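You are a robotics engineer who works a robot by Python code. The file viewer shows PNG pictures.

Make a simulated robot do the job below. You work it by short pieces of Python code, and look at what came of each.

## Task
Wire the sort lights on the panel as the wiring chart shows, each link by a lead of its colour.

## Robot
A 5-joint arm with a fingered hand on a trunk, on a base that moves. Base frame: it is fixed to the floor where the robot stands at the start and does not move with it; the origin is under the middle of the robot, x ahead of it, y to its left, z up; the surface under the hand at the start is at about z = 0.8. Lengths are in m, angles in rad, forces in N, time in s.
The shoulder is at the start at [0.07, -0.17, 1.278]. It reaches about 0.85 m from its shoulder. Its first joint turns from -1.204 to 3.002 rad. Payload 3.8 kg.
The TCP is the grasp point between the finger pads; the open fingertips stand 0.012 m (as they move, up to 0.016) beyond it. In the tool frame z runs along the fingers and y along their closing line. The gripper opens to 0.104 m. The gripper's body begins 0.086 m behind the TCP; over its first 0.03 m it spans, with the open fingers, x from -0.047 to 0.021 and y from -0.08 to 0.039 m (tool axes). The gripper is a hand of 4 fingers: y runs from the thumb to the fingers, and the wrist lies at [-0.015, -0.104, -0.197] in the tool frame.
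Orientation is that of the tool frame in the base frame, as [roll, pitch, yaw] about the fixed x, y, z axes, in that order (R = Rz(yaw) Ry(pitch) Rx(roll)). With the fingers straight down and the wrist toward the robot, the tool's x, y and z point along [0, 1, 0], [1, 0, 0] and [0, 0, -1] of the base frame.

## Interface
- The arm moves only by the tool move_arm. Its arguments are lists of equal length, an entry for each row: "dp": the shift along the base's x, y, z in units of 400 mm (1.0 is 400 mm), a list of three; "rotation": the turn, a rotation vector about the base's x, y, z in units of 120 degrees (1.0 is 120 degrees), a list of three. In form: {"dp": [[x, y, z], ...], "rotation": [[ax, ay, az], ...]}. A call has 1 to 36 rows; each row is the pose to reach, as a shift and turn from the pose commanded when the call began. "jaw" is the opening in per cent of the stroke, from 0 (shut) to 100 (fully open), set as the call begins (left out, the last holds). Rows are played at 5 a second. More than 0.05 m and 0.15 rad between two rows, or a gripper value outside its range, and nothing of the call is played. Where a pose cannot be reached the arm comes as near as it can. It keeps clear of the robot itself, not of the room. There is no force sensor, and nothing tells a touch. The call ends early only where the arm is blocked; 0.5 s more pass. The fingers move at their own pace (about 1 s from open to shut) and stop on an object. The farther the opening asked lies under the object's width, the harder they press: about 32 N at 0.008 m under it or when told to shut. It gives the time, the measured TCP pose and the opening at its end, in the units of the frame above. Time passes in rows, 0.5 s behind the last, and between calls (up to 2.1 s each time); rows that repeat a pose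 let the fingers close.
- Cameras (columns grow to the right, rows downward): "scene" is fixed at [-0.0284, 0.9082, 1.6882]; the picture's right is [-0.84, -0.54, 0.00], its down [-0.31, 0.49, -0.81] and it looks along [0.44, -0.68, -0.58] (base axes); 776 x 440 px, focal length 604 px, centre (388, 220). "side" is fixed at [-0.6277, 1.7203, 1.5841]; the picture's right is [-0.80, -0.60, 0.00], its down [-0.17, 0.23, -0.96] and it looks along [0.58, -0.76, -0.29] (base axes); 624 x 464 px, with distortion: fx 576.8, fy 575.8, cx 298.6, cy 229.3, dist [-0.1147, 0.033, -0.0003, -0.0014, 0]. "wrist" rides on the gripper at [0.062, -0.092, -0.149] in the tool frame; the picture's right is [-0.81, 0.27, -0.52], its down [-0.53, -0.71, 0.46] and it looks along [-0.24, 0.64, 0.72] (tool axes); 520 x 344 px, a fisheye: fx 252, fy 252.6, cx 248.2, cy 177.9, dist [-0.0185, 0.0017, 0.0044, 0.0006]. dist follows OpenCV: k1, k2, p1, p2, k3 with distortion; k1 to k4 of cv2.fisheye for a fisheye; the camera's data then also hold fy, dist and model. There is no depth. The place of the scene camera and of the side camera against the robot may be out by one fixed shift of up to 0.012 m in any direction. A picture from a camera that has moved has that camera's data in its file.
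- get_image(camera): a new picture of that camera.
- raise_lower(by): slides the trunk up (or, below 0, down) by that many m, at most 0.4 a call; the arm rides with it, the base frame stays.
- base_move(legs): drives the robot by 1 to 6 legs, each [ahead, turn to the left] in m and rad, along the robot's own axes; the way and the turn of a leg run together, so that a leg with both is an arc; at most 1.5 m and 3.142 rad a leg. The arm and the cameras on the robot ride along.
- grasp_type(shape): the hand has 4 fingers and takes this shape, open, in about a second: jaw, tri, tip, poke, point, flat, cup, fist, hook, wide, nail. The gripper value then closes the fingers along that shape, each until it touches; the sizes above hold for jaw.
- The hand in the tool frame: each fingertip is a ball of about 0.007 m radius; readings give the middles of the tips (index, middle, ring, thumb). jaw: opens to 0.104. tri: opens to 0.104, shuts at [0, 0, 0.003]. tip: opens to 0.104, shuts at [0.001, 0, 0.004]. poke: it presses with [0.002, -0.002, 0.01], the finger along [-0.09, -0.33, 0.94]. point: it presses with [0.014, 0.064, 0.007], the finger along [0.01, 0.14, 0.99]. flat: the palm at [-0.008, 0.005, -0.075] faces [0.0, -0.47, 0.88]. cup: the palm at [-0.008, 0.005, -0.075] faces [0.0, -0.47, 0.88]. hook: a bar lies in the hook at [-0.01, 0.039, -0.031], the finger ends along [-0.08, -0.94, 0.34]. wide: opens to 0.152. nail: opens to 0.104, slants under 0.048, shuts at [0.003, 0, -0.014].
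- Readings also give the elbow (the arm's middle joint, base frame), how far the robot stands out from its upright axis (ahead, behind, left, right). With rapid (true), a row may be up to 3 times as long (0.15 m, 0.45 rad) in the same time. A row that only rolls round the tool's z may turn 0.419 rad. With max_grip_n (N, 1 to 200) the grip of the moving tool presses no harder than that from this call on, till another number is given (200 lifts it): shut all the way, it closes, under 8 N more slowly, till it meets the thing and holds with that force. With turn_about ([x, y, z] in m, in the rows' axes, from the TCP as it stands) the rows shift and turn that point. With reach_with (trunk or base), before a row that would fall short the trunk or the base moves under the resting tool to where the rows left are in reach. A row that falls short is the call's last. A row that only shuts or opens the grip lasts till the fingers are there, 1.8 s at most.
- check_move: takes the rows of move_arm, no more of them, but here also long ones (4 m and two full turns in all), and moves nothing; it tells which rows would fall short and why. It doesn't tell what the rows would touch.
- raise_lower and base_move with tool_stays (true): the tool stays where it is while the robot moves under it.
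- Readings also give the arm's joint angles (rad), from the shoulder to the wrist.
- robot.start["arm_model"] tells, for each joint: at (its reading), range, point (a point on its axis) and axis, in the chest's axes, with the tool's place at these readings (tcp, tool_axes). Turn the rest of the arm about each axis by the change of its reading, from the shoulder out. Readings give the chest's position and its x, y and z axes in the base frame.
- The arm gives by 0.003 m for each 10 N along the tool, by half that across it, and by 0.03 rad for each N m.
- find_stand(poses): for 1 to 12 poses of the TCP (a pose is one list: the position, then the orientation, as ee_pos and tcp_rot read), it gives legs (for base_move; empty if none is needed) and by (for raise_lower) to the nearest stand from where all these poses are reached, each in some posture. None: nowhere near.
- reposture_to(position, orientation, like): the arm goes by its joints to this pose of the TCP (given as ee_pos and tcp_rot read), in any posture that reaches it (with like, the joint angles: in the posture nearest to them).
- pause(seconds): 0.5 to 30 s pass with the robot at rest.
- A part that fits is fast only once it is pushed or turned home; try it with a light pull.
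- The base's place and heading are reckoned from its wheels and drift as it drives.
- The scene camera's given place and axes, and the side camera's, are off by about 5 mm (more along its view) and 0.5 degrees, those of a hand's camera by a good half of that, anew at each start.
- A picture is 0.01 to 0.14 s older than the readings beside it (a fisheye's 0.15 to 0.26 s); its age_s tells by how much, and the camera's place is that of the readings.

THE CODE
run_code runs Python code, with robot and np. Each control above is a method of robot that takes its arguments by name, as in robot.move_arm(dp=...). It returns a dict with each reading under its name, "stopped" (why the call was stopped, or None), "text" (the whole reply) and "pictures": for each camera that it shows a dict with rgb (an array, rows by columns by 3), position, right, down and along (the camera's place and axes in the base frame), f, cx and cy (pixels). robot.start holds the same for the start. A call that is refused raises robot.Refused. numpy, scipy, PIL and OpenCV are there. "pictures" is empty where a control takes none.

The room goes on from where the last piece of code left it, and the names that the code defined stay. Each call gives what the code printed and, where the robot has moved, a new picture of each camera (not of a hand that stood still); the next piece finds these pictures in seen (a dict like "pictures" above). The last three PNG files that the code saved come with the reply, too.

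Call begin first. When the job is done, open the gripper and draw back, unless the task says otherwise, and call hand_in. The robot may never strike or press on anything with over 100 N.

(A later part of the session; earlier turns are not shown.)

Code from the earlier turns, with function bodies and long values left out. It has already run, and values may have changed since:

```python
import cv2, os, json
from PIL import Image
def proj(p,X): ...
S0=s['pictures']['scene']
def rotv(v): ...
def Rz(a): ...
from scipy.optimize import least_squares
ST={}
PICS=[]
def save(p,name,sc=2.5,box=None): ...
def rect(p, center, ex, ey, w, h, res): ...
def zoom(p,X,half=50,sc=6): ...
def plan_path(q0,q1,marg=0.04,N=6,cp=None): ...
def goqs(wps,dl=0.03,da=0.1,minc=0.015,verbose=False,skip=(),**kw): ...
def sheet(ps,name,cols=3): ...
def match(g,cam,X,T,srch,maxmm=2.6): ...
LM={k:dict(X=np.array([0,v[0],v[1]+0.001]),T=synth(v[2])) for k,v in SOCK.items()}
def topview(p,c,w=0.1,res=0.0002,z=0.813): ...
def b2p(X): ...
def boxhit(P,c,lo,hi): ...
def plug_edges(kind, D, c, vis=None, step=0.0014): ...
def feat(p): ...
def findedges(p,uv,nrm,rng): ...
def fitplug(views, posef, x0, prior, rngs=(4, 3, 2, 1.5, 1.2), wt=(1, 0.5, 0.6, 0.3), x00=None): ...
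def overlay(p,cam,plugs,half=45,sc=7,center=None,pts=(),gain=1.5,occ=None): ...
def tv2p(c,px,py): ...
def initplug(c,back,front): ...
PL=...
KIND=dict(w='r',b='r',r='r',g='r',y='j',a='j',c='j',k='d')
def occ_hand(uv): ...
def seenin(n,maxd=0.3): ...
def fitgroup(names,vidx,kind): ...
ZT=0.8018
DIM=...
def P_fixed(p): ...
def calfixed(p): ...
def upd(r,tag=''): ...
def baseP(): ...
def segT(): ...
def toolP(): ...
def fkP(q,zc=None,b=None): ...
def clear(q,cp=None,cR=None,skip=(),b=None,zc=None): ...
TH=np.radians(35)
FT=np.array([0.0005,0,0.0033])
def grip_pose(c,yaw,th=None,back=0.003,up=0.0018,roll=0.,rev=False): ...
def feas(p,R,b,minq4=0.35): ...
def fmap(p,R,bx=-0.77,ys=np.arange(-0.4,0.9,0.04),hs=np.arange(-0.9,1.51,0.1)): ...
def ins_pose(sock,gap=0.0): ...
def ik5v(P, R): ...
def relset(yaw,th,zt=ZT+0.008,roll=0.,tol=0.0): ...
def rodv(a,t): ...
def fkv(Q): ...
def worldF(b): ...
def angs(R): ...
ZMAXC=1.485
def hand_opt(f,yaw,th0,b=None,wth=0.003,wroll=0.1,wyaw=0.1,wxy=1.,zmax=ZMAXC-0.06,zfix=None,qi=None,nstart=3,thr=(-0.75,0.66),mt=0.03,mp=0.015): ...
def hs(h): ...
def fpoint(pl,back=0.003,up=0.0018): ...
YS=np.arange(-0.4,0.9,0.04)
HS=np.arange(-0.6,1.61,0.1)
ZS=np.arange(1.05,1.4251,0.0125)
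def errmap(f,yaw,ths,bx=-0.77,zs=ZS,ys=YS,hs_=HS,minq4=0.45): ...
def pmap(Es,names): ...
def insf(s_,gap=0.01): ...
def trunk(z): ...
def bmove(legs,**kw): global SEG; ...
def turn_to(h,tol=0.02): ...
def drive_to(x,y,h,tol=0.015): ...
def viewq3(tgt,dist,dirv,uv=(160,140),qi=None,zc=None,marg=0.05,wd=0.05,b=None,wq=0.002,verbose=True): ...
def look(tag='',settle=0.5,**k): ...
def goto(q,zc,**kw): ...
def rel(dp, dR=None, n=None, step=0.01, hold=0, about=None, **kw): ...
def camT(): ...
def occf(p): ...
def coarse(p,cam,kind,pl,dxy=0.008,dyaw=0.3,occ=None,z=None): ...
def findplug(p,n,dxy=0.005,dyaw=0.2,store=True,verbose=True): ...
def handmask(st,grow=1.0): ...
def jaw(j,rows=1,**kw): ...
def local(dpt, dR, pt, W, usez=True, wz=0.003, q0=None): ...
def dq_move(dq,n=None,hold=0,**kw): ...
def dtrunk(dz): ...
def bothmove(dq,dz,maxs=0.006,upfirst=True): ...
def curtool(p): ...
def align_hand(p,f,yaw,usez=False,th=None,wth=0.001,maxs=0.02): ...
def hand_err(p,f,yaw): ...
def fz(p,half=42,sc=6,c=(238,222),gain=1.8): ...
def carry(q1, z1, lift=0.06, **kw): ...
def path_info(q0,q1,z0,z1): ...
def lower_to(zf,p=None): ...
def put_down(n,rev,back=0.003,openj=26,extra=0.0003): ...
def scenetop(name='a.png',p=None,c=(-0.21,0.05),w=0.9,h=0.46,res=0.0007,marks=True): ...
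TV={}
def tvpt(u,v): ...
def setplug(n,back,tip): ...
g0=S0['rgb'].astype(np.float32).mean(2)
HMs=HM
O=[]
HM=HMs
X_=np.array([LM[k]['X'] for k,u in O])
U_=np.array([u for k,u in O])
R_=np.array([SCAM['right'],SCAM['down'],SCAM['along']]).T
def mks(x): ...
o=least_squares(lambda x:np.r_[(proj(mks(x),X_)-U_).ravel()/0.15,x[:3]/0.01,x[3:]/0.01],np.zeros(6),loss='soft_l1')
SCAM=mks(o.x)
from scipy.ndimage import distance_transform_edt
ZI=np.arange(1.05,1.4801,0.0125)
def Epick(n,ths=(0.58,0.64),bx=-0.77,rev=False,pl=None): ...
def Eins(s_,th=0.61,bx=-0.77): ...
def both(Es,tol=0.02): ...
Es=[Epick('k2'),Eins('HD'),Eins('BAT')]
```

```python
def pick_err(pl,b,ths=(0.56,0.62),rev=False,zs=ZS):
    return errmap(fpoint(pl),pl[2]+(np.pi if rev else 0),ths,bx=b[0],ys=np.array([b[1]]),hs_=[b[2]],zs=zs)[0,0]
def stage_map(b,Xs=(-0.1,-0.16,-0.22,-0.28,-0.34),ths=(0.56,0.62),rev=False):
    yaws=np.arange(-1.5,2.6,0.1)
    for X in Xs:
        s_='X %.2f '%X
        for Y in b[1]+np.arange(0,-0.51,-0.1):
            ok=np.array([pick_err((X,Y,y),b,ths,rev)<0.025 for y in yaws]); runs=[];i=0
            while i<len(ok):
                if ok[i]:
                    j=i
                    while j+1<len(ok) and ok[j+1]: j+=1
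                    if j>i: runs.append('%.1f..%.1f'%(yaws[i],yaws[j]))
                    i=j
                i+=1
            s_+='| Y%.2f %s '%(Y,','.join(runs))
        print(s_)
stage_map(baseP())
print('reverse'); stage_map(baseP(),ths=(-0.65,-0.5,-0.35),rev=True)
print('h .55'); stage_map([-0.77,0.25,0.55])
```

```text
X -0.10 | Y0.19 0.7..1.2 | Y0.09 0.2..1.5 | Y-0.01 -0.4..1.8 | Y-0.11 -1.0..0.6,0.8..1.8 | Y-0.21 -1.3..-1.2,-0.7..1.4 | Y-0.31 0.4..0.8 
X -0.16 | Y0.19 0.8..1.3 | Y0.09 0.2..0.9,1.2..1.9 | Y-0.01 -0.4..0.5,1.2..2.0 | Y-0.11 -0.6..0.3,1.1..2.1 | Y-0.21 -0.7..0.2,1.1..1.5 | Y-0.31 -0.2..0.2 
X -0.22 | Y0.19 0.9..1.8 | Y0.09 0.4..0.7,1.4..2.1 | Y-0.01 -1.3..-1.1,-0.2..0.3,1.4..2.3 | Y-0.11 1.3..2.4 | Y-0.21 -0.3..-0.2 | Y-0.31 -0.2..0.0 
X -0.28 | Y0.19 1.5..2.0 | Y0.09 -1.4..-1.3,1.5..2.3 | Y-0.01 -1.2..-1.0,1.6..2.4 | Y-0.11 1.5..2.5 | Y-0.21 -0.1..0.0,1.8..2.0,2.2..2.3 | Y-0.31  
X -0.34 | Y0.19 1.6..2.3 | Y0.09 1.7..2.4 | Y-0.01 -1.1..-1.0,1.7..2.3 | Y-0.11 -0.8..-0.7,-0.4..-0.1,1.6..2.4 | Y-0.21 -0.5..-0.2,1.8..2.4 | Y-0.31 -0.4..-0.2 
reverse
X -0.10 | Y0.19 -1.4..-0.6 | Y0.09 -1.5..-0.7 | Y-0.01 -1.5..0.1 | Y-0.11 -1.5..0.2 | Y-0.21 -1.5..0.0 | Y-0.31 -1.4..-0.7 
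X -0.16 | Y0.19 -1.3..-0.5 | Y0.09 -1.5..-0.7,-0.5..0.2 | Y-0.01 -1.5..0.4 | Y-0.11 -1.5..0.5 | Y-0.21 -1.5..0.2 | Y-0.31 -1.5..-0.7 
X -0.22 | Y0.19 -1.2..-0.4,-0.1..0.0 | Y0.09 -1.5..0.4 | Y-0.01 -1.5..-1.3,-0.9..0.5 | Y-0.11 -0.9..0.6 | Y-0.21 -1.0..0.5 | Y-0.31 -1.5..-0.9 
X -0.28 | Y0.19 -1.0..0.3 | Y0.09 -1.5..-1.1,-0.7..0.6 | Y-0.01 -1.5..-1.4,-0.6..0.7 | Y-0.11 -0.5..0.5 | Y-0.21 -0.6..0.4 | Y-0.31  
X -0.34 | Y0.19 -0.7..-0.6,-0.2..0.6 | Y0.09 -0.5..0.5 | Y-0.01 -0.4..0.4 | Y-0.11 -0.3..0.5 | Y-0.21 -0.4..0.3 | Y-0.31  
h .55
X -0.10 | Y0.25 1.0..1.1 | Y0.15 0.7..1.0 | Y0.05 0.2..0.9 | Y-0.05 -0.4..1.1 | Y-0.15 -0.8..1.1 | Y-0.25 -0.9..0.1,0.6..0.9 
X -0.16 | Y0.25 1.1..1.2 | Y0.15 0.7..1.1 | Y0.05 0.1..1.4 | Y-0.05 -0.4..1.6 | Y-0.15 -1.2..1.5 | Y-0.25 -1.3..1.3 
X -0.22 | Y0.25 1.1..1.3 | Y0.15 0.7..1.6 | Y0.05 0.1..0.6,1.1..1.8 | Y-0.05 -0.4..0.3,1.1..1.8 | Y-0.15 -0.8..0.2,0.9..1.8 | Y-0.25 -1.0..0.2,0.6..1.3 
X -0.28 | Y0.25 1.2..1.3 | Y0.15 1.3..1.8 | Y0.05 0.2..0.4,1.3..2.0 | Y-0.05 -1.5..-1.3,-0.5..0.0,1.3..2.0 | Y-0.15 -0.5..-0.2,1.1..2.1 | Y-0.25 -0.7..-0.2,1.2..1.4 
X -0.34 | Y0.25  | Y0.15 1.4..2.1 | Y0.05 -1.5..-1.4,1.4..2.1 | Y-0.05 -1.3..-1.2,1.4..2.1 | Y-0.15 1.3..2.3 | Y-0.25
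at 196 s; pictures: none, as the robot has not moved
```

```python
IMS=[]
def hand_check(h,rollmax=0.1,yawmax=0.1):
    if np.abs(h['err']).max()>0.004 or abs(h['roll'])>rollmax or abs(h['dyaw'])>yawmax: raise Exception('pose not reachable '+hs(h))
def pick(n,rev,th0,wth=0.01,back=0.003,up=0.0018,force=20,hover=0.05,openj=26,search=(0.006,0.25),h=None,stop_hover=False,lift=0.05):
    global IMS
    IMS=[]; dy=np.pi if rev else 0
    h=h or hand_opt(fpoint(PL[n],back,up),PL[n][2]+dy,th0,wth=wth,zmax=ZMAXC-hover); print('pick',n,hs(h)); hand_check(h)
    if abs(ST['r']['grip_width']-openj*0.00104)>0.003: jaw(openj)
    move_hover(h['q'],h['zc']+hover)
    p=look(); IMS.append(findplug(p,n,*search))
    if stop_hover: return p
    return pick_down(n,rev,p,back,up,force,hover,lift)
def pick_down(n,rev,p,back=0.003,up=0.0018,force=20,hover=0.05,lift=0.05):
    dy=np.pi if rev else 0
    f=fpoint(PL[n],back,up);yw=PL[n][2]+dy
    align_hand(p,f+[0,0,hover],yw); dtrunk(0.02-hover); p=look(verbose=False); IMS.append(findplug(p,n,0.002,0.1))
    f=fpoint(PL[n],back,up);yw=PL[n][2]+dy
    align_hand(p,f+[0,0,0.02],yw); p=look(verbose=False); print(hand_err(p,f,yw))
    tp,tR=curtool(p); e=tp+tR@FT-f
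    if np.hypot(*e[:2])>0.0012:
        align_hand(p,f+[0,0,0.02],yw); p=look(verbose=False); print(hand_err(p,f,yw)); tp,tR=curtool(p); e=tp+tR@FT-f
    if np.hypot(*e[:2])>0.003: raise Exception('not centred')
    dtrunk(-e[2]); p=look(verbose=False); print(hand_err(p,f,yw)); IMS.append(fz(p))
    r=jaw(0,max_grip_n=force); print('grip',r['grip_width'],r['fingertips'][0],r['fingertips'][3]); p=look(verbose=False); ST['gp']=p; IMS.append(fz(p))
    if lift: dtrunk(lift); p=look(verbose=False); IMS.append(fz(p)); print('grip',ST['r']['grip_width'])
    sheet(IMS,'a.png'); return p
def move_hover(q,zc,marg=0.04):
    # free move with an empty hand: trunk first to the higher level
    z0=ST['cp'][2]; zt=max(z0,zc)
    if zc>z0: trunk(zc)
    goqs(plan_path(ST['q'],np.array(q),marg=marg)); trunk(zc)
p=pick('k2',True,-0.5)
th_=angs(curtool(p)[1])[1]; tgt=(-0.15,-0.13,0.45)
g=hand_opt(fpoint(tgt),tgt[2]+np.pi,th_,wth=0.03,wroll=0.05,wyaw=0.015,wxy=0.3); print(hs(g)); path_info(ST['q'],g['q'],ST['cp'][2],g['zc']+0.05)
```

```text
pick k2 q [-0.47  0.65  1.36 -0.21  0.15] zc 1.435 err [ 0.  0. -0.] dyaw 0.00 th -0.48 roll 0.00
loc n=20 med=0.08 max=0.14 dcam [-0.7  0.5 -0.3] seg [-0.767  -0.035   0.0431]
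k2 [-0.2136  0.0269 -0.6698] moved [-0.6 -0.1 -1.4] score 11.1 q 0.60
  align d [-0.1  0.3  0.8] dR [  2.  -1. -27.] dz 0.0 left [  0. -15.   0.]
k2 [-0.2128  0.0266 -0.6576] moved [ 0.8 -0.3  0.7] score 9.6 q 0.64
  align d [-0.4 -1.1 -0.9] dR [-2.  2.  9.] dz 0.0 left [-0.  6. -0.]
err(along,left,up) [-0.  -0.6 20.7] dyaw -0.000 th -0.48 roll 0.001
err(along,left,up) [ 0.  -0.4 -0.1] dyaw -0.001 th -0.48 roll 0.000
grip 0.0071 [0.0006, 0.0105, 0.0039] [-0.0014, -0.0144, 0.0035]
grip 0.007
q [-0.95  1.4   0.83  1.18  0.17] zc 1.225 err [-1.  -0.1  0. ] dyaw -0.09 th -0.51 roll -0.00
    [-0.215  0.029  0.859] [ 2.48 -0.48  0.  ]
    [-0.192 -0.031  0.842] [ 2.66 -0.55 -0.01]
    [-0.175 -0.077  0.836] [ 2.85 -0.6  -0.01]
    [-0.163 -0.109  0.839] [ 3.06 -0.61  0.  ]
    [-0.156 -0.127  0.848] [-3.   -0.58  0.01]
    [-0.154 -0.131  0.86 ] [-2.78 -0.51 -0.  ]
at 210 s; pictures: scene, wrist, side, a.png
```

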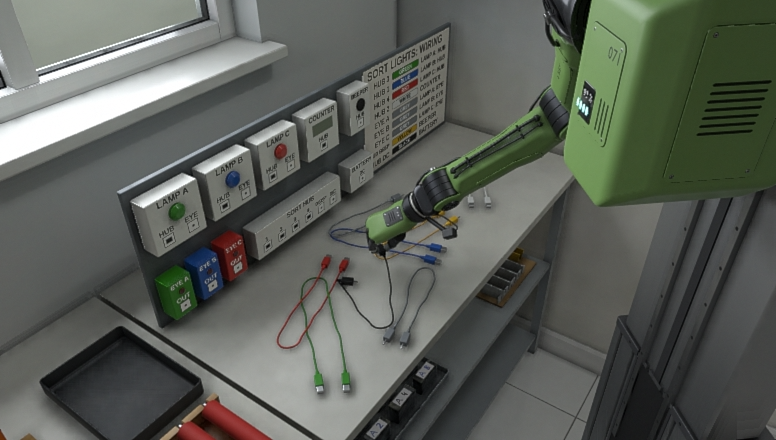

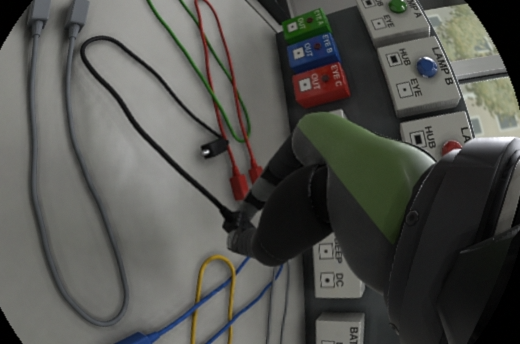

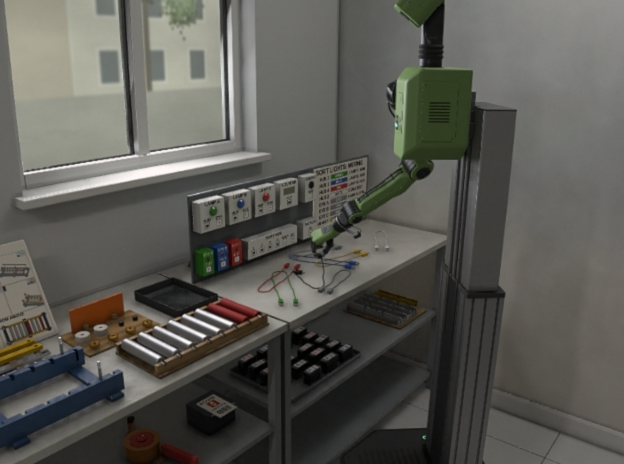

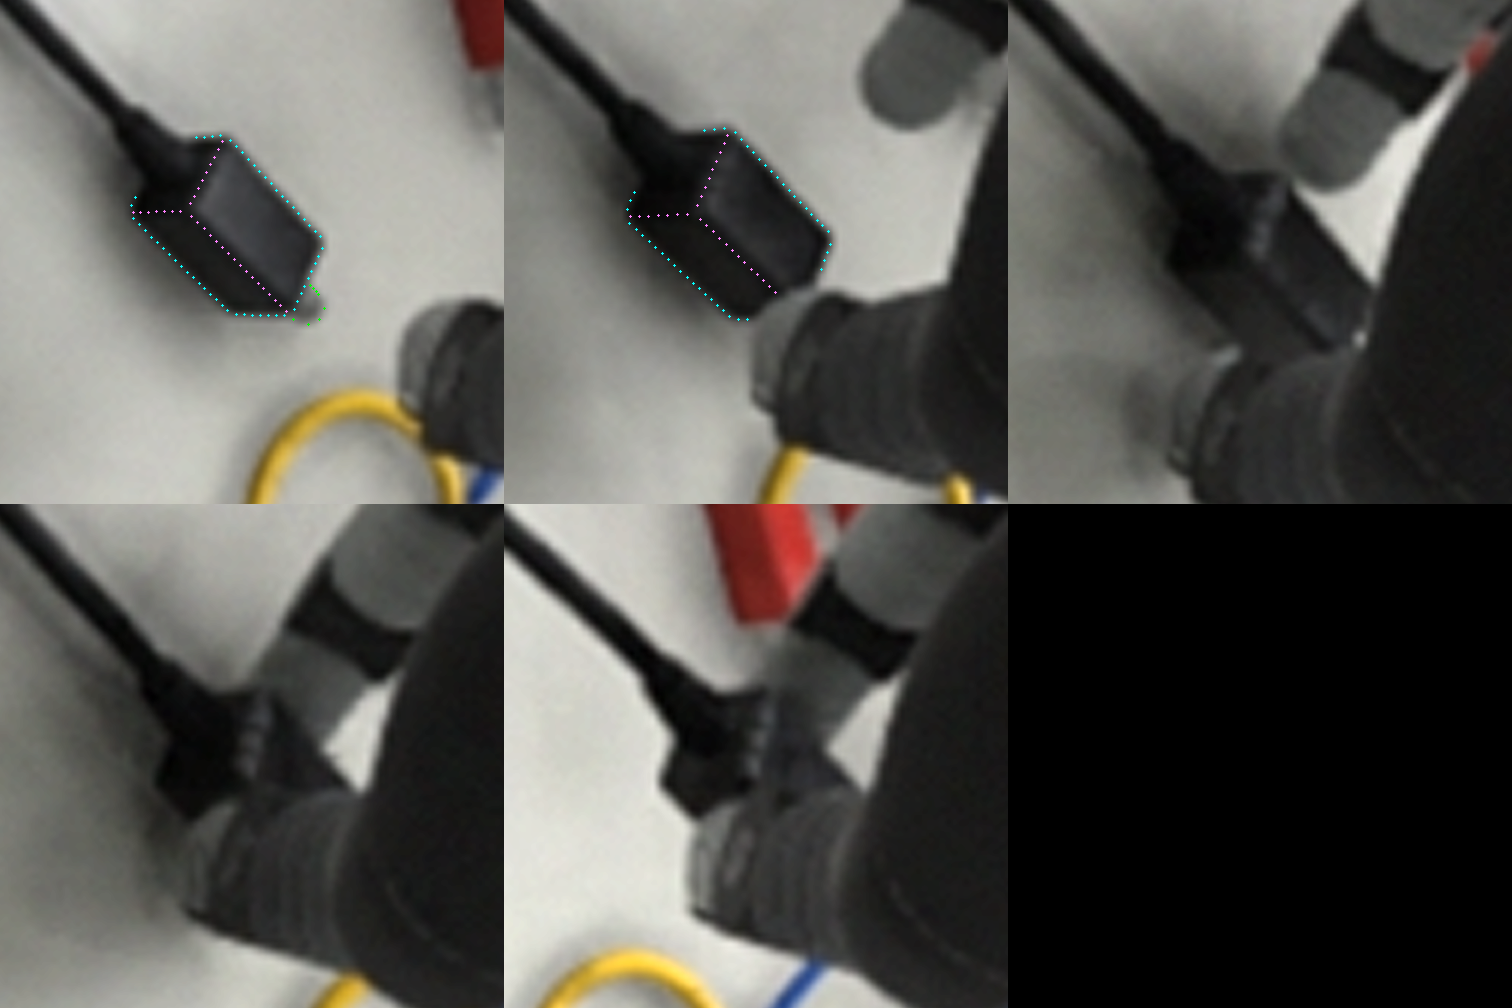

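```python
g1=hand_opt(fpoint((-0.29,-0.15,0.3)),0.3+np.pi,th_,wth=0.02,wroll=0.03,wyaw=0.015,wxy=0.2); print(hs(g1))
carry(g1['q'],g1['zc'],lift=0.045); carry(g['q'],g['zc'],lift=0.035)
p=put_down('k2',True)
save(findplug(p,'k2',0.014,0.9),'b.png',1); scenetop()
```

```text
q [-1.08  1.14  1.04  0.97 -0.05] zc 1.325 err [-0.  0.  0.] dyaw -0.00 th -0.48 roll 0.00
localize: too few 2
loc n=4 med=0.04 max=0.06 dcam [-0.9  0.4 -0.6] seg [-0.7664 -0.0356  0.0447]
k2 [-0.1508 -0.1314  0.3926] moved [-0.3 -1.6  1.7] score 10.3 q 0.55
at 235 s; pictures: scene, wrist, side, b.png, a.png
```

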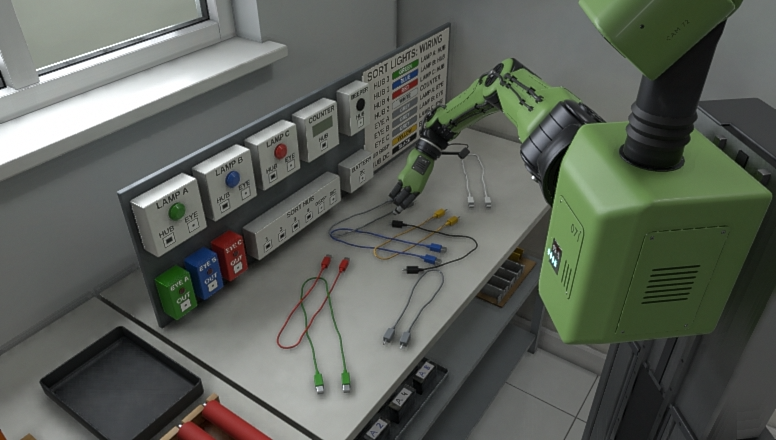

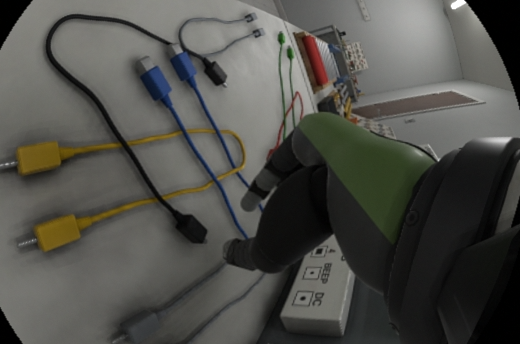

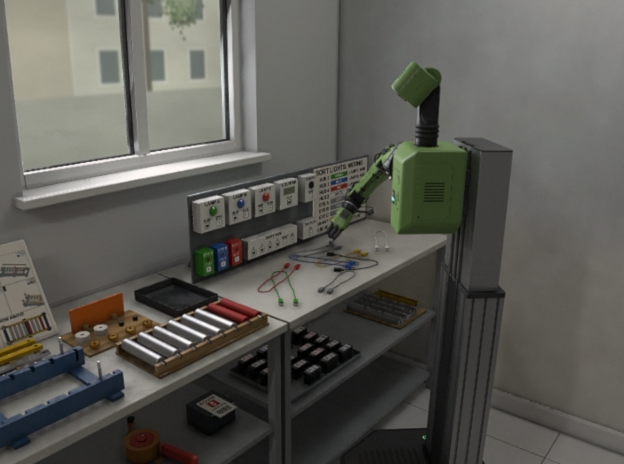

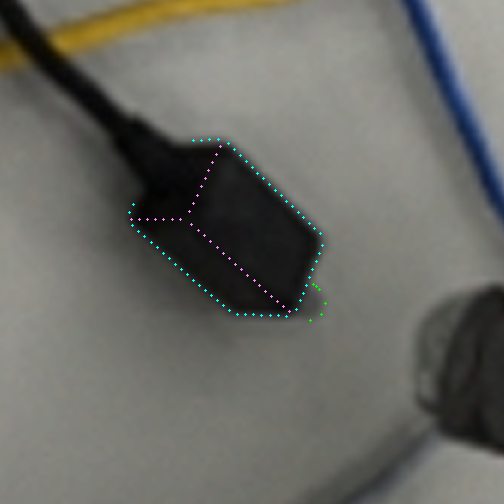

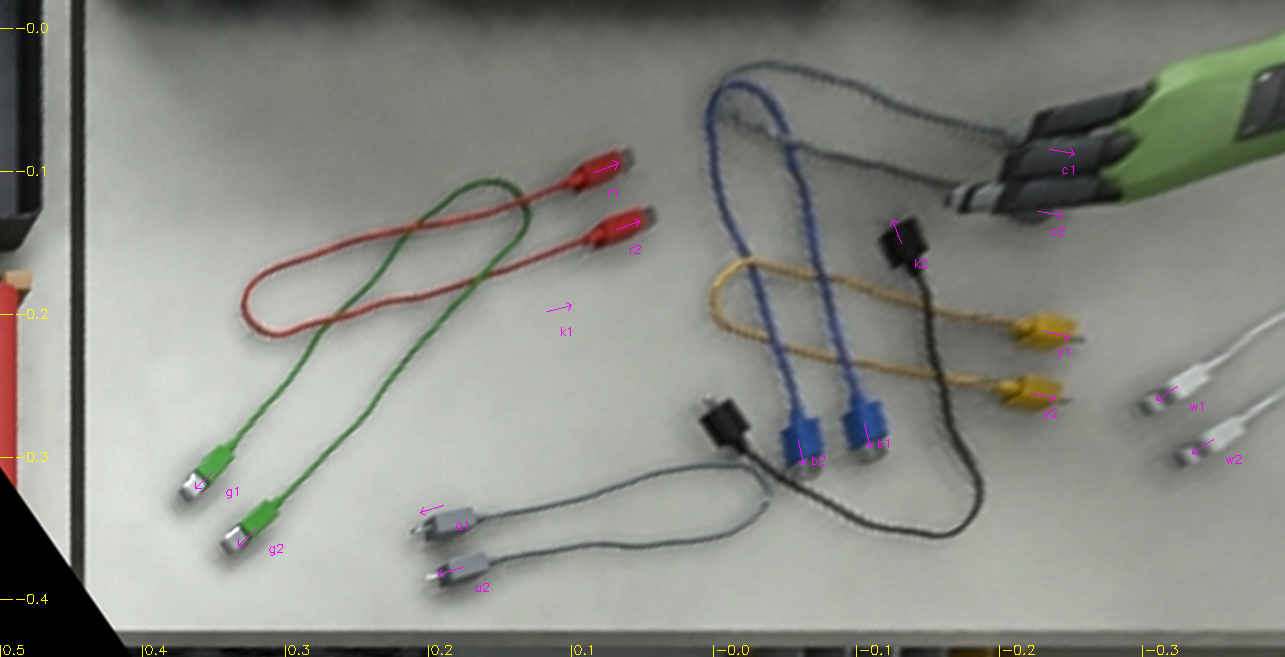

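```python
setplug('k1',(738,440),(707,398))
h=hand_opt(fpoint(PL['k2']),PL['k2'][2],0.6,wth=0.03,zmax=ZMAXC-0.05); print(hs(h))
p=pick('k2',False,0.6,h=h,stop_hover=True)
sc_=robot.get_image(camera='scene')['pictures']['scene']; sd_=robot.get_image(camera='side')['pictures']['side']
X=p['tp']; sheet([IMS[0],zoom(dict(SCAM,rgb=sc_['rgb']),X+[0,0,0.02],42,6),zoom(P_fixed(sd_),X+[0,0,0.02],28,9)],'a.png')
```

```text
k1 [-0.277 -0.009  0.636]
q [-0.85  1.15  1.55 -0.87  2.95] zc 1.309 err [ 0.1  0.  -0. ] dyaw -0.00 th 0.54 roll 0.00
pick k2 q [-0.85  1.15  1.55 -0.87  2.95] zc 1.309 err [ 0.1  0.  -0. ] dyaw -0.00 th 0.54 roll 0.00
loc n=9 med=0.04 max=0.13 dcam [-1.1 -0.6  0. ] seg [-0.7664 -0.0355  0.0444]
k2 [-0.1574 -0.1268  0.368 ] moved [-6.5  4.6 -1.4] score 4.5 q 0.40
at 245 s; pictures: scene, wrist, side, a.png
```

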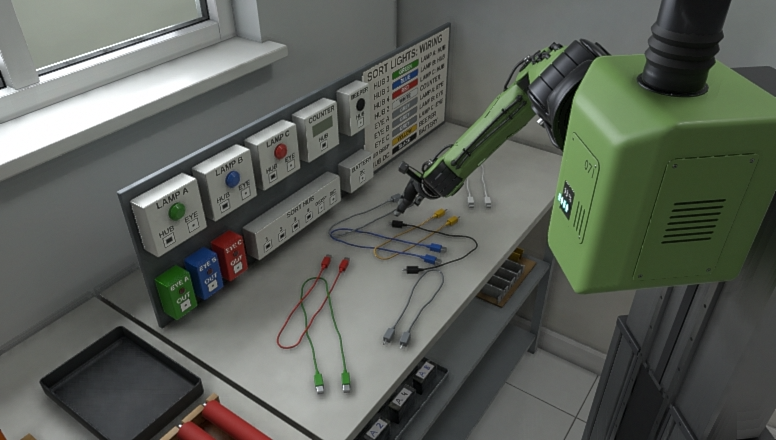

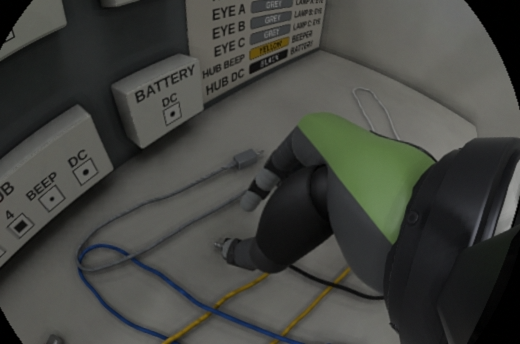

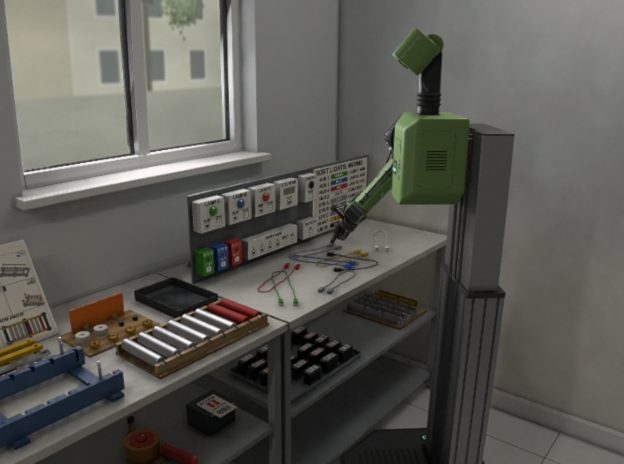

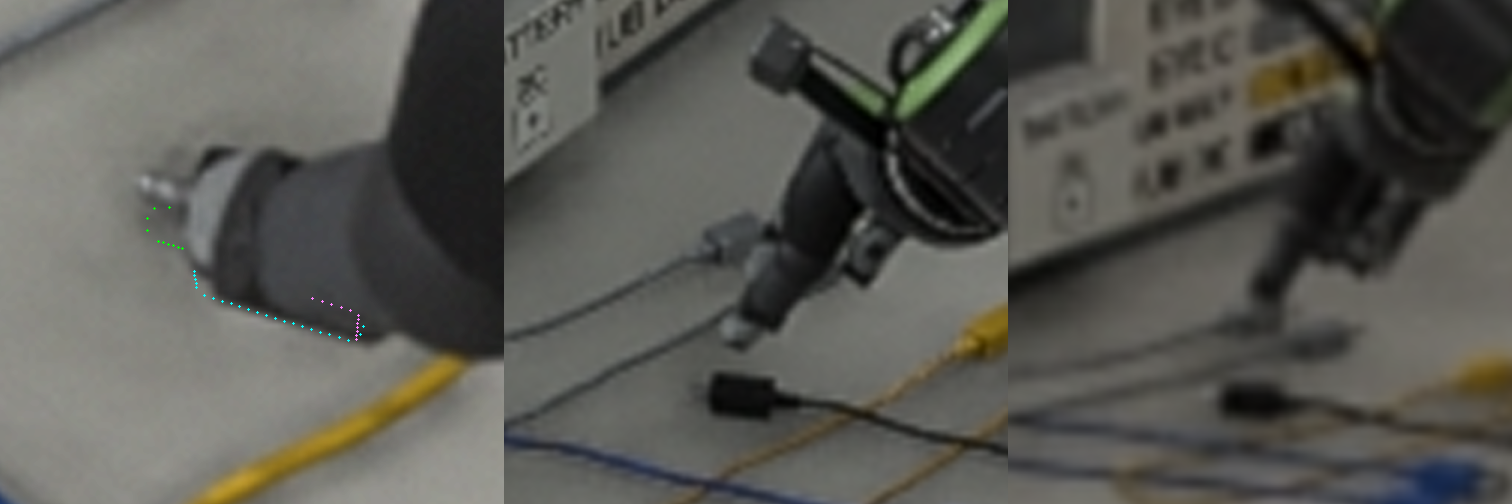

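```python
PL['k2']=[-0.1508,-0.1314,0.3926]
def pickA(n,th0=0.6,wth=0.03,back=0.003,up=0.0018,force=30,openj=26,search=(0.005,0.2),h=None,lift=0.04,stop=False,rev=False,moved=False,voff=None):
    global IMS
    IMS=[]; dy=np.pi if rev else 0; hover=0.04
    h=h or hand_opt(fpoint(PL[n],back,up),PL[n][2]+dy,th0,wth=wth,zmax=ZMAXC-hover); print('pick',n,hs(h)); hand_check(h)
    if abs(ST['r']['grip_width']-openj*0.00104)>0.003: jaw(openj)
    if voff is None: voff=np.array([-0.028,0.006,0]) if h['th']>0 else np.zeros(3)
    off=Rz(PL[n][2]+dy)@voff
    dq,dz,er,ep=local(off,np.zeros(3),FT,np.eye(3)*0.02,False,q0=h['q'])
    move_hover(h['q']+dq,h['zc']+hover,marg=0.03)
    p=look(); IMS.append(findplug(p,n,*search))
    if stop: sheet(IMS,'a.png',1); return p
    return gripdown(n,p,rev,back,up,force,lift,h['th'])
def gripdown(n,p,rev=False,back=0.003,up=0.0018,force=30,lift=0.04,th=None):
    f=fpoint(PL[n],back,up);yw=PL[n][2]+(np.pi if rev else 0)
    tp,tR=curtool(p); hz=(tp+tR@FT-f)[2]
    align_hand(p,f+[0,0,hz],yw); dtrunk(0.018-hz)
    for i in range(3):
        p=look(verbose=False); print(hand_err(p,f,yw)); tp,tR=curtool(p); e=tp+tR@FT-f
        if np.hypot(*e[:2])<0.0008 or i==2: break
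        align_hand(p,f+[0,0,0.018],yw)
    if np.hypot(*e[:2])>0.003: raise Exception('not centred')
    dtrunk(-e[2]); p=look(verbose=False); print(hand_err(p,f,yw)); IMS.append(findplug(p,n,0,0,store=False)); ST['op']=p
    r=jaw(0,max_grip_n=force); print('grip',r['grip_width'],r['fingertips'][0],r['fingertips'][3]); p=look(verbose=False); ST['gp']=p; IMS.append(fz(p))
    if not rev: IMS.append(findplug(p,n,0.002,0.1))
    if lift: dtrunk(lift); p=look(verbose=False); IMS.append(fz(p)); print('grip',ST['r']['grip_width'])
    sheet(IMS,'a.png'); return p
p=pickA('k2',h=h)
```

```text
pick k2 q [-0.85  1.15  1.55 -0.87  2.95] zc 1.309 err [ 0.1  0.  -0. ] dyaw -0.00 th 0.54 roll 0.00
loc n=7 med=0.06 max=0.07 dcam [-1.1  0.   0.1] seg [-0.7666 -0.0354  0.0442]
k2 [-0.1514 -0.1309  0.4055] moved [-0.6  0.5  0.7] score 10.1 q 0.61
  align d [29.   5.7  0. ] dR [27. 11. 36.] dz 0.0 left [ -0. -38.   0.]
err(along,left,up) [-0.2 -0.6 18.2] dyaw -0.003 th 0.53 roll -0.002
err(along,left,up) [-0.6 -0.1  0.6] dyaw -0.002 th 0.53 roll -0.002
k2 [-0.1514 -0.1308  0.398 ] moved [ 0.   0.1 -0.4] score 0.0 q 0.52
grip 0.009 [0.0001, 0.0131, 0.005] [0.0013, -0.016, 0.0041]
k2 [-0.1517 -0.1288  0.4375] moved [-0.3  2.2  1.8] score 6.1 q 0.54
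grip 0.0015
at 254 s; pictures: scene, wrist, side, a.png
```

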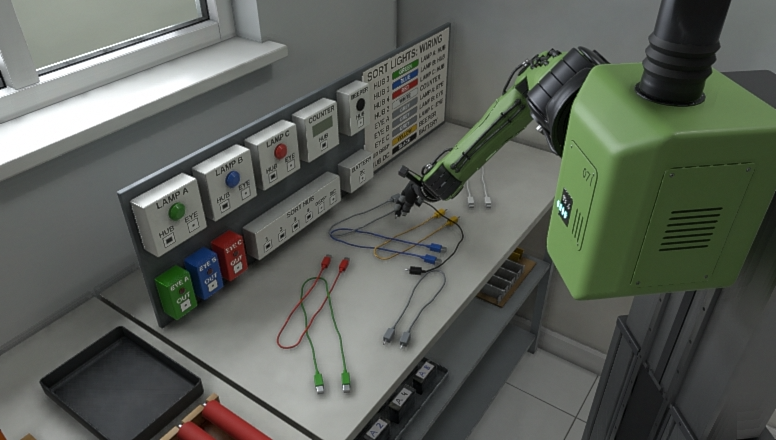

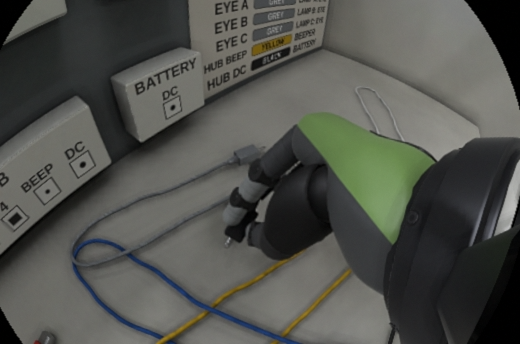

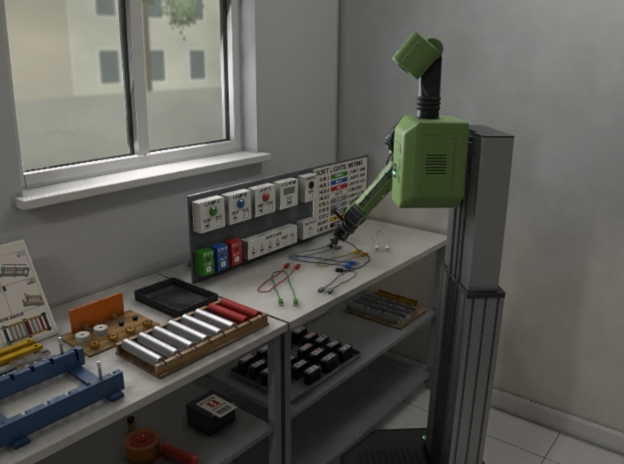

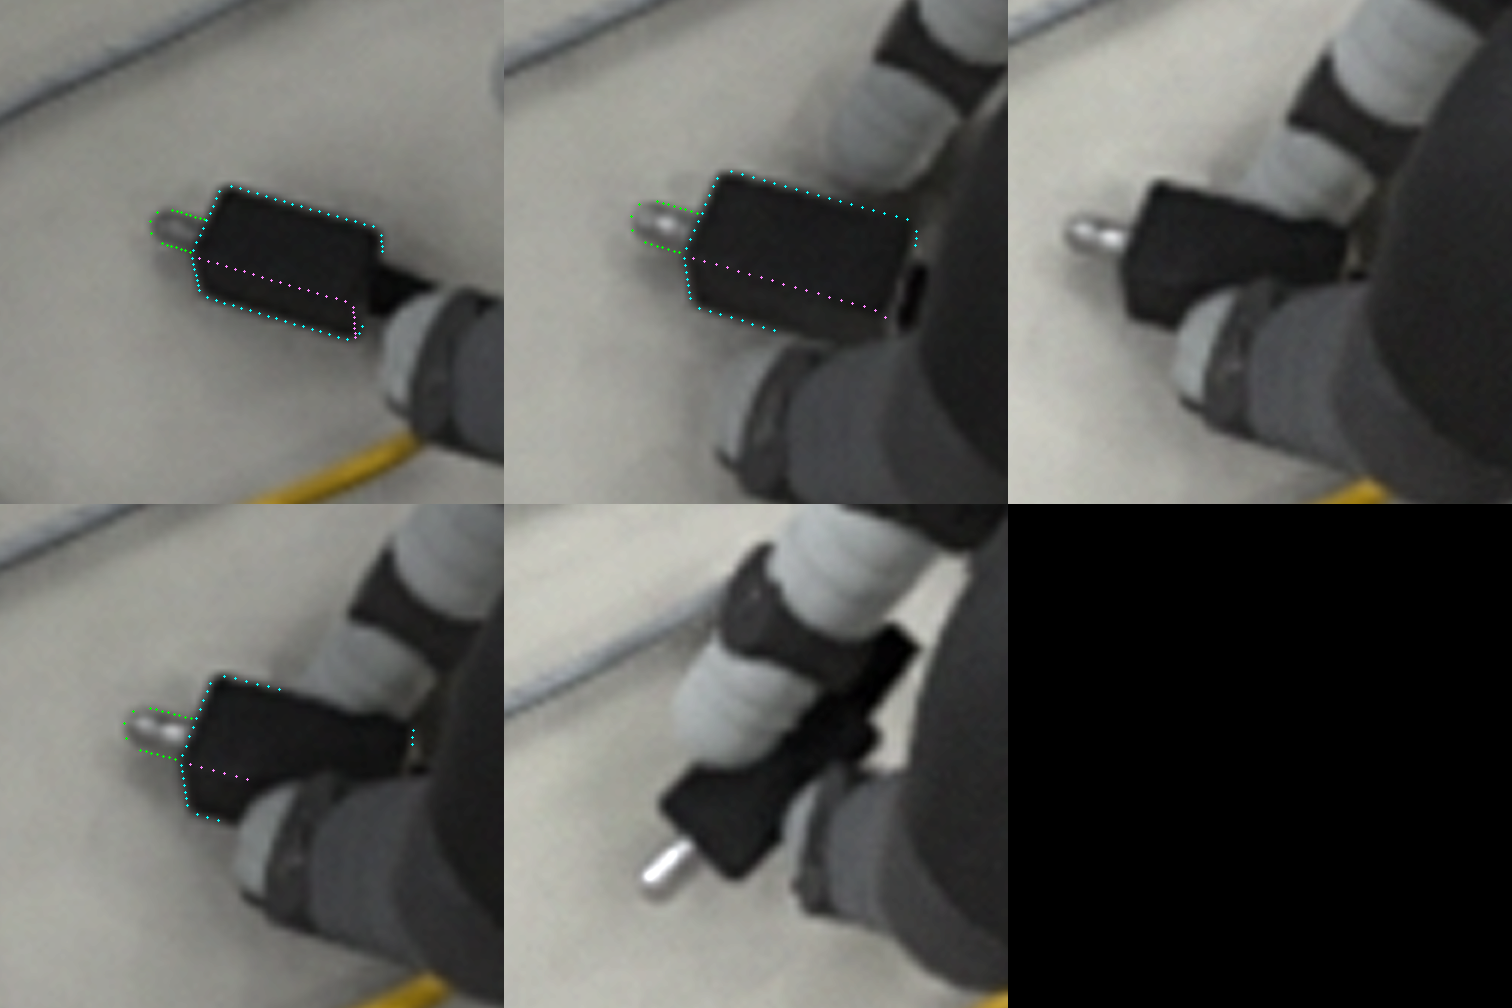

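```python
print(ST['r']['fingertips'])
sc_=robot.get_image(camera='scene')['pictures']['scene']; ims=[zoom(dict(SCAM,rgb=sc_['rgb']),p['tp'],42,6)]
dtrunk(-0.028); p=look(); ims.append(fz(p)); print(ST['r']['fingertips'],p['tp'])
sc_=robot.get_image(camera='scene')['pictures']['scene']; ims.append(zoom(dict(SCAM,rgb=sc_['rgb']),p['tp'],42,6))
sheet(ims,'a.png')
```

```text
[[0.0088, 0.0019, 0.003], [-0.0085, -0.0024, -0.0593], [-0.0248, -0.0043, -0.066], [-0.0102, -0.004, 0.0002]]
loc n=7 med=0.04 max=0.12 dcam [ 0.3 -0.2  1.3] seg [-0.7673 -0.0341  0.0423]
[[0.0012, 0.0033, 0.0032], [-0.0085, -0.0024, -0.0593], [-0.0248, -0.0043, -0.066], [-0.0163, -0.0039, -0.0019]] [-0.156  -0.1333  0.8246]
at 256 s; pictures: scene, wrist, side, a.png
```

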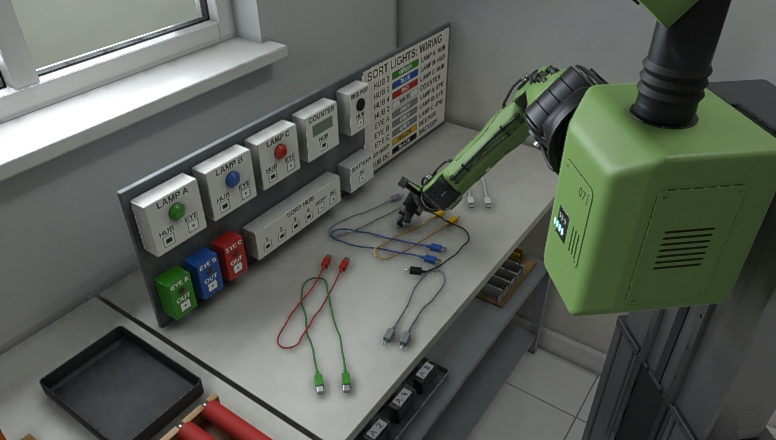

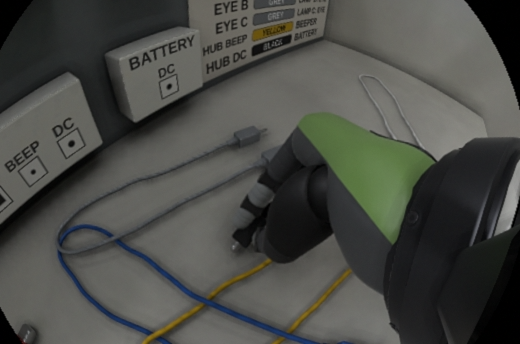

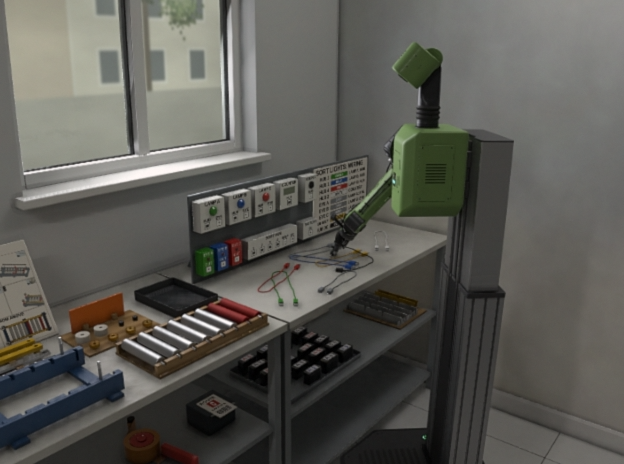

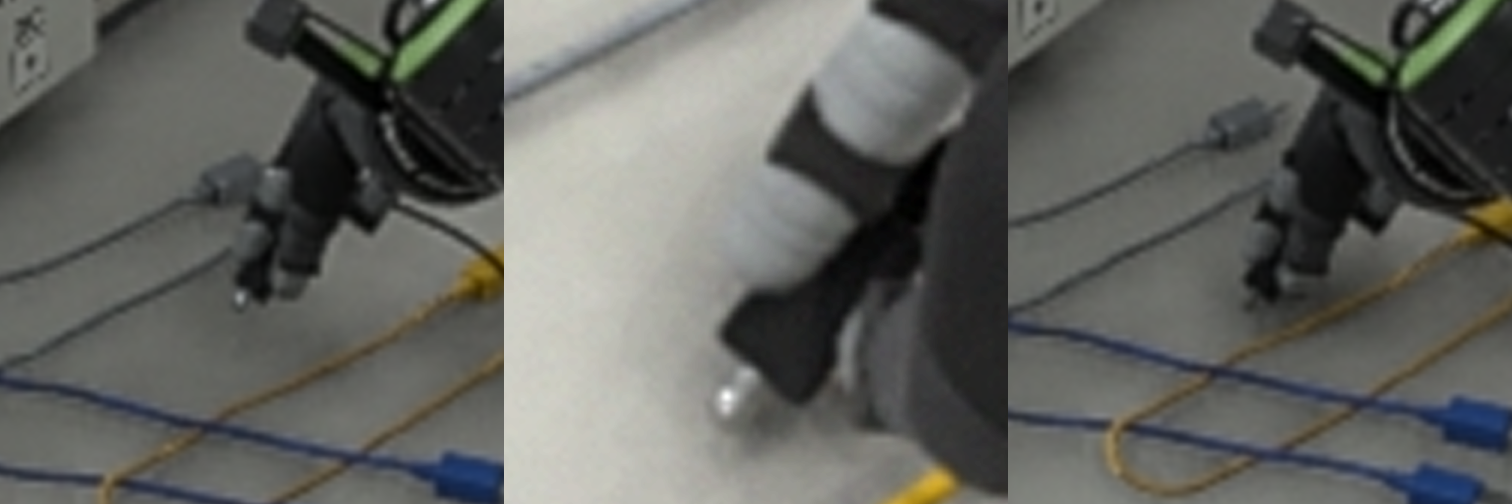

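```python
r=jaw(34,rows=3); print(r['grip_width'],r['fingertips']); dtrunk(0.04)
dq,dz,er,ep=local(Rz(0.4)@[-0.03,0.006,0],np.zeros(3),FT,np.eye(3)*0.02,False); dq_move(dq)
p=look(); save(fz(p,63,6,(215,215)),'b.png',1); scenetop()
```

```text
0.0362 [[-0.0004, 0.0245, 0.0032], [-0.0098, -0.0035, -0.0474], [-0.0245, -0.0066, -0.0545], [0.0007, -0.026, 0.0031]]
loc n=8 med=0.04 max=0.06 dcam [ 1.  -0.9  0.7] seg [-0.7671 -0.0341  0.042 ]
at 260 s; pictures: scene, wrist, side, b.png, a.png
```

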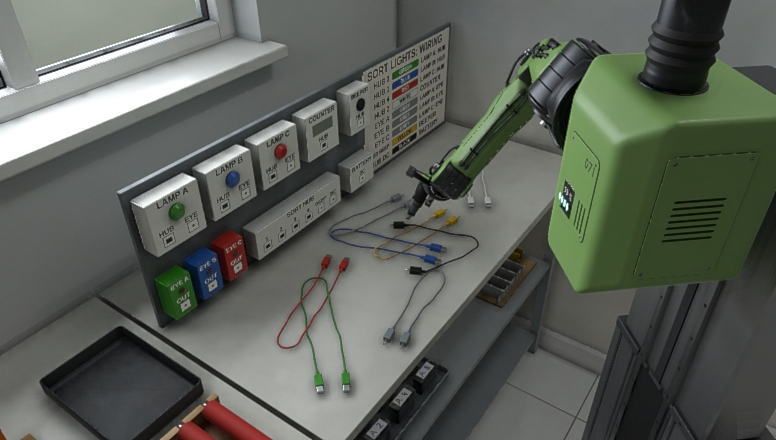

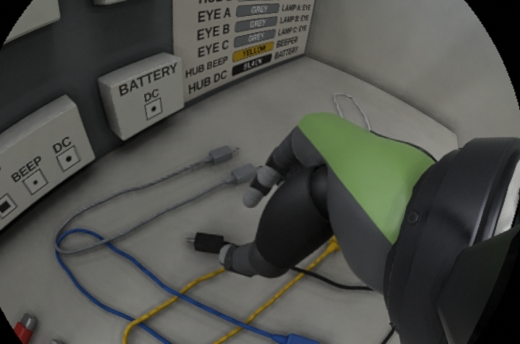

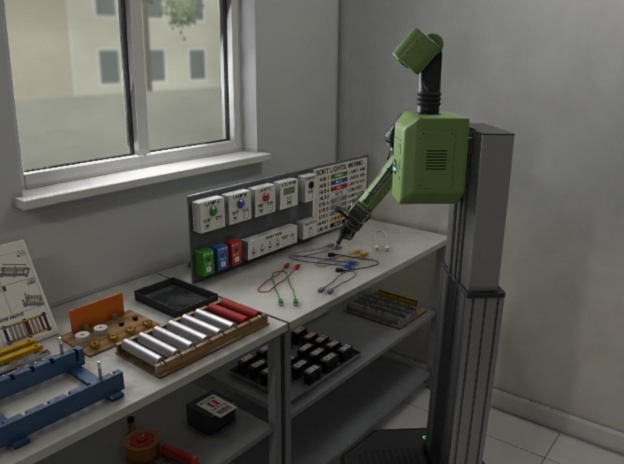

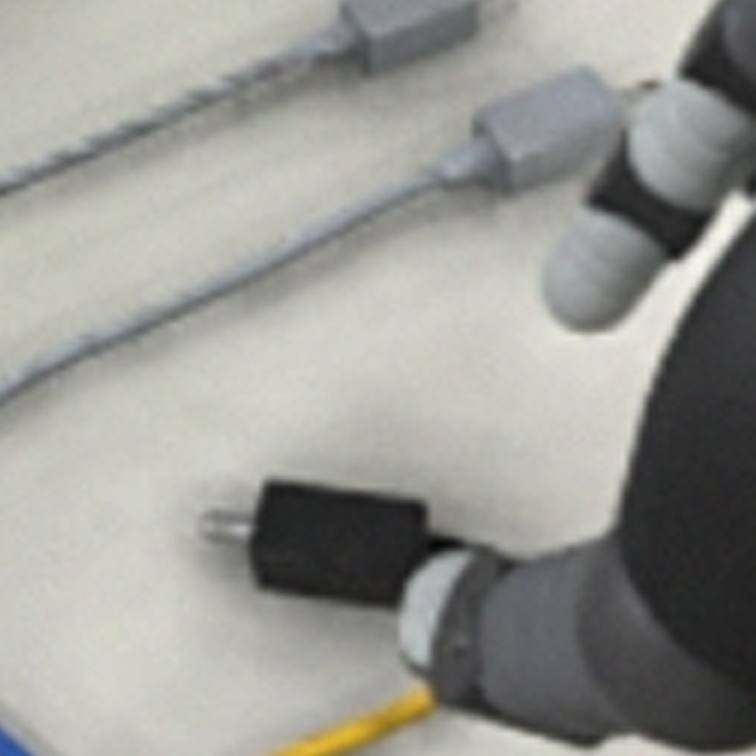

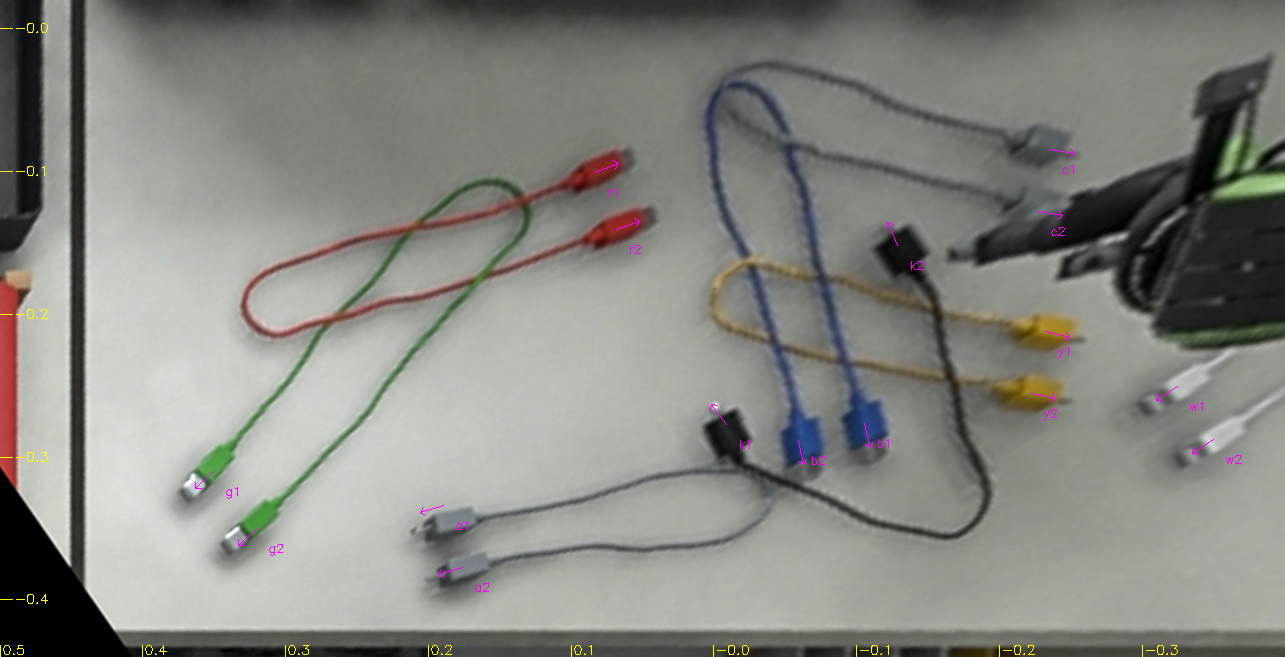

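```python
_=findplug(p,'k2',0.008,0.35)
dtrunk(0.03); turn_to(0.57); p=look(); print(baseP())
print(hs(hand_opt(insf('BAT'),0,TH,wth=0.03,zmax=1.48,mp=0.005)));print(hs(hand_opt(insf('HD'),0,TH,wth=0.03,zmax=1.48,mp=0.005)))
p=pickA('k2',th0=0.62,force=12)
for i in range(2):
    upd(robot.pause(seconds=3)); print(ST['r']['grip_width'],ST['r']['fingertips'])
p=look(); save(fz(p),'b.png',1)
```

```text
k2 [-0.1567 -0.1295  0.5838] moved [-5.  -0.8  8.4] score 9.6 q 0.62
loc n=4 med=0.02 max=0.02 dcam [-0.3  0.5  0.6] seg [-0.7671 -0.0325  0.0398]
[-0.7643  0.1909  0.5684]
q [ 0.14  0.85  0.98 -1.01  2.27] zc 1.319 err [-0. -0.  0.] dyaw 0.00 th 0.61 roll 0.00
q [ 0.23  0.86  1.51 -1.59  2.21] zc 1.192 err [-0. -0.  0.] dyaw 0.00 th 0.61 roll 0.00
pick k2 q [-0.77  1.24  1.66 -0.77  2.72] zc 1.273 err [0.2 0.1 0. ] dyaw -0.00 th 0.54 roll 0.00
loc n=8 med=0.04 max=0.15 dcam [ 0.7 -0.9  0.3] seg [-0.7667 -0.0331  0.0398]
k2 [-0.1567 -0.1292  0.5791] moved [ 0.   0.3 -0.3] score 9.6 q 0.60
  align d [27.2 11.2  0. ] dR [-17. -11.  28.] dz 0.0 left [ -0. -48.   0.]
err(along,left,up) [-0.2 -0.4 17.9] dyaw 0.002 th 0.54 roll -0.002
err(along,left,up) [-0.4  0.5  0.9] dyaw 0.002 th 0.54 roll -0.001
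k2 [-0.1567 -0.1293  0.5858] moved [-0.  -0.1  0.4] score 0.0 q 0.52
grip 0.0129 [0.0018, 0.0133, 0.0038] [0.0013, -0.0114, 0.0029]
k2 [-0.1567 -0.1296  0.5959] moved [ 0.  -0.4  1. ] score 6.6 q 0.51
grip 0.0125
0.013 [[0.0005, 0.0132, 0.0039], [-0.0087, -0.0024, -0.0588], [-0.0254, -0.0037, -0.0654], [0.0013, -0.0126, 0.0035]]
0.013 [[0.0005, 0.0132, 0.0039], [-0.0087, -0.0024, -0.0588], [-0.0254, -0.0037, -0.0654], [0.0013, -0.0126, 0.0035]]
loc n=10 med=0.05 max=0.08 dcam [ 0.1 -0.6  0.6] seg [-0.7671 -0.0332  0.04  ]
at 281 s; pictures: scene, wrist, side, a.png, b.png
```

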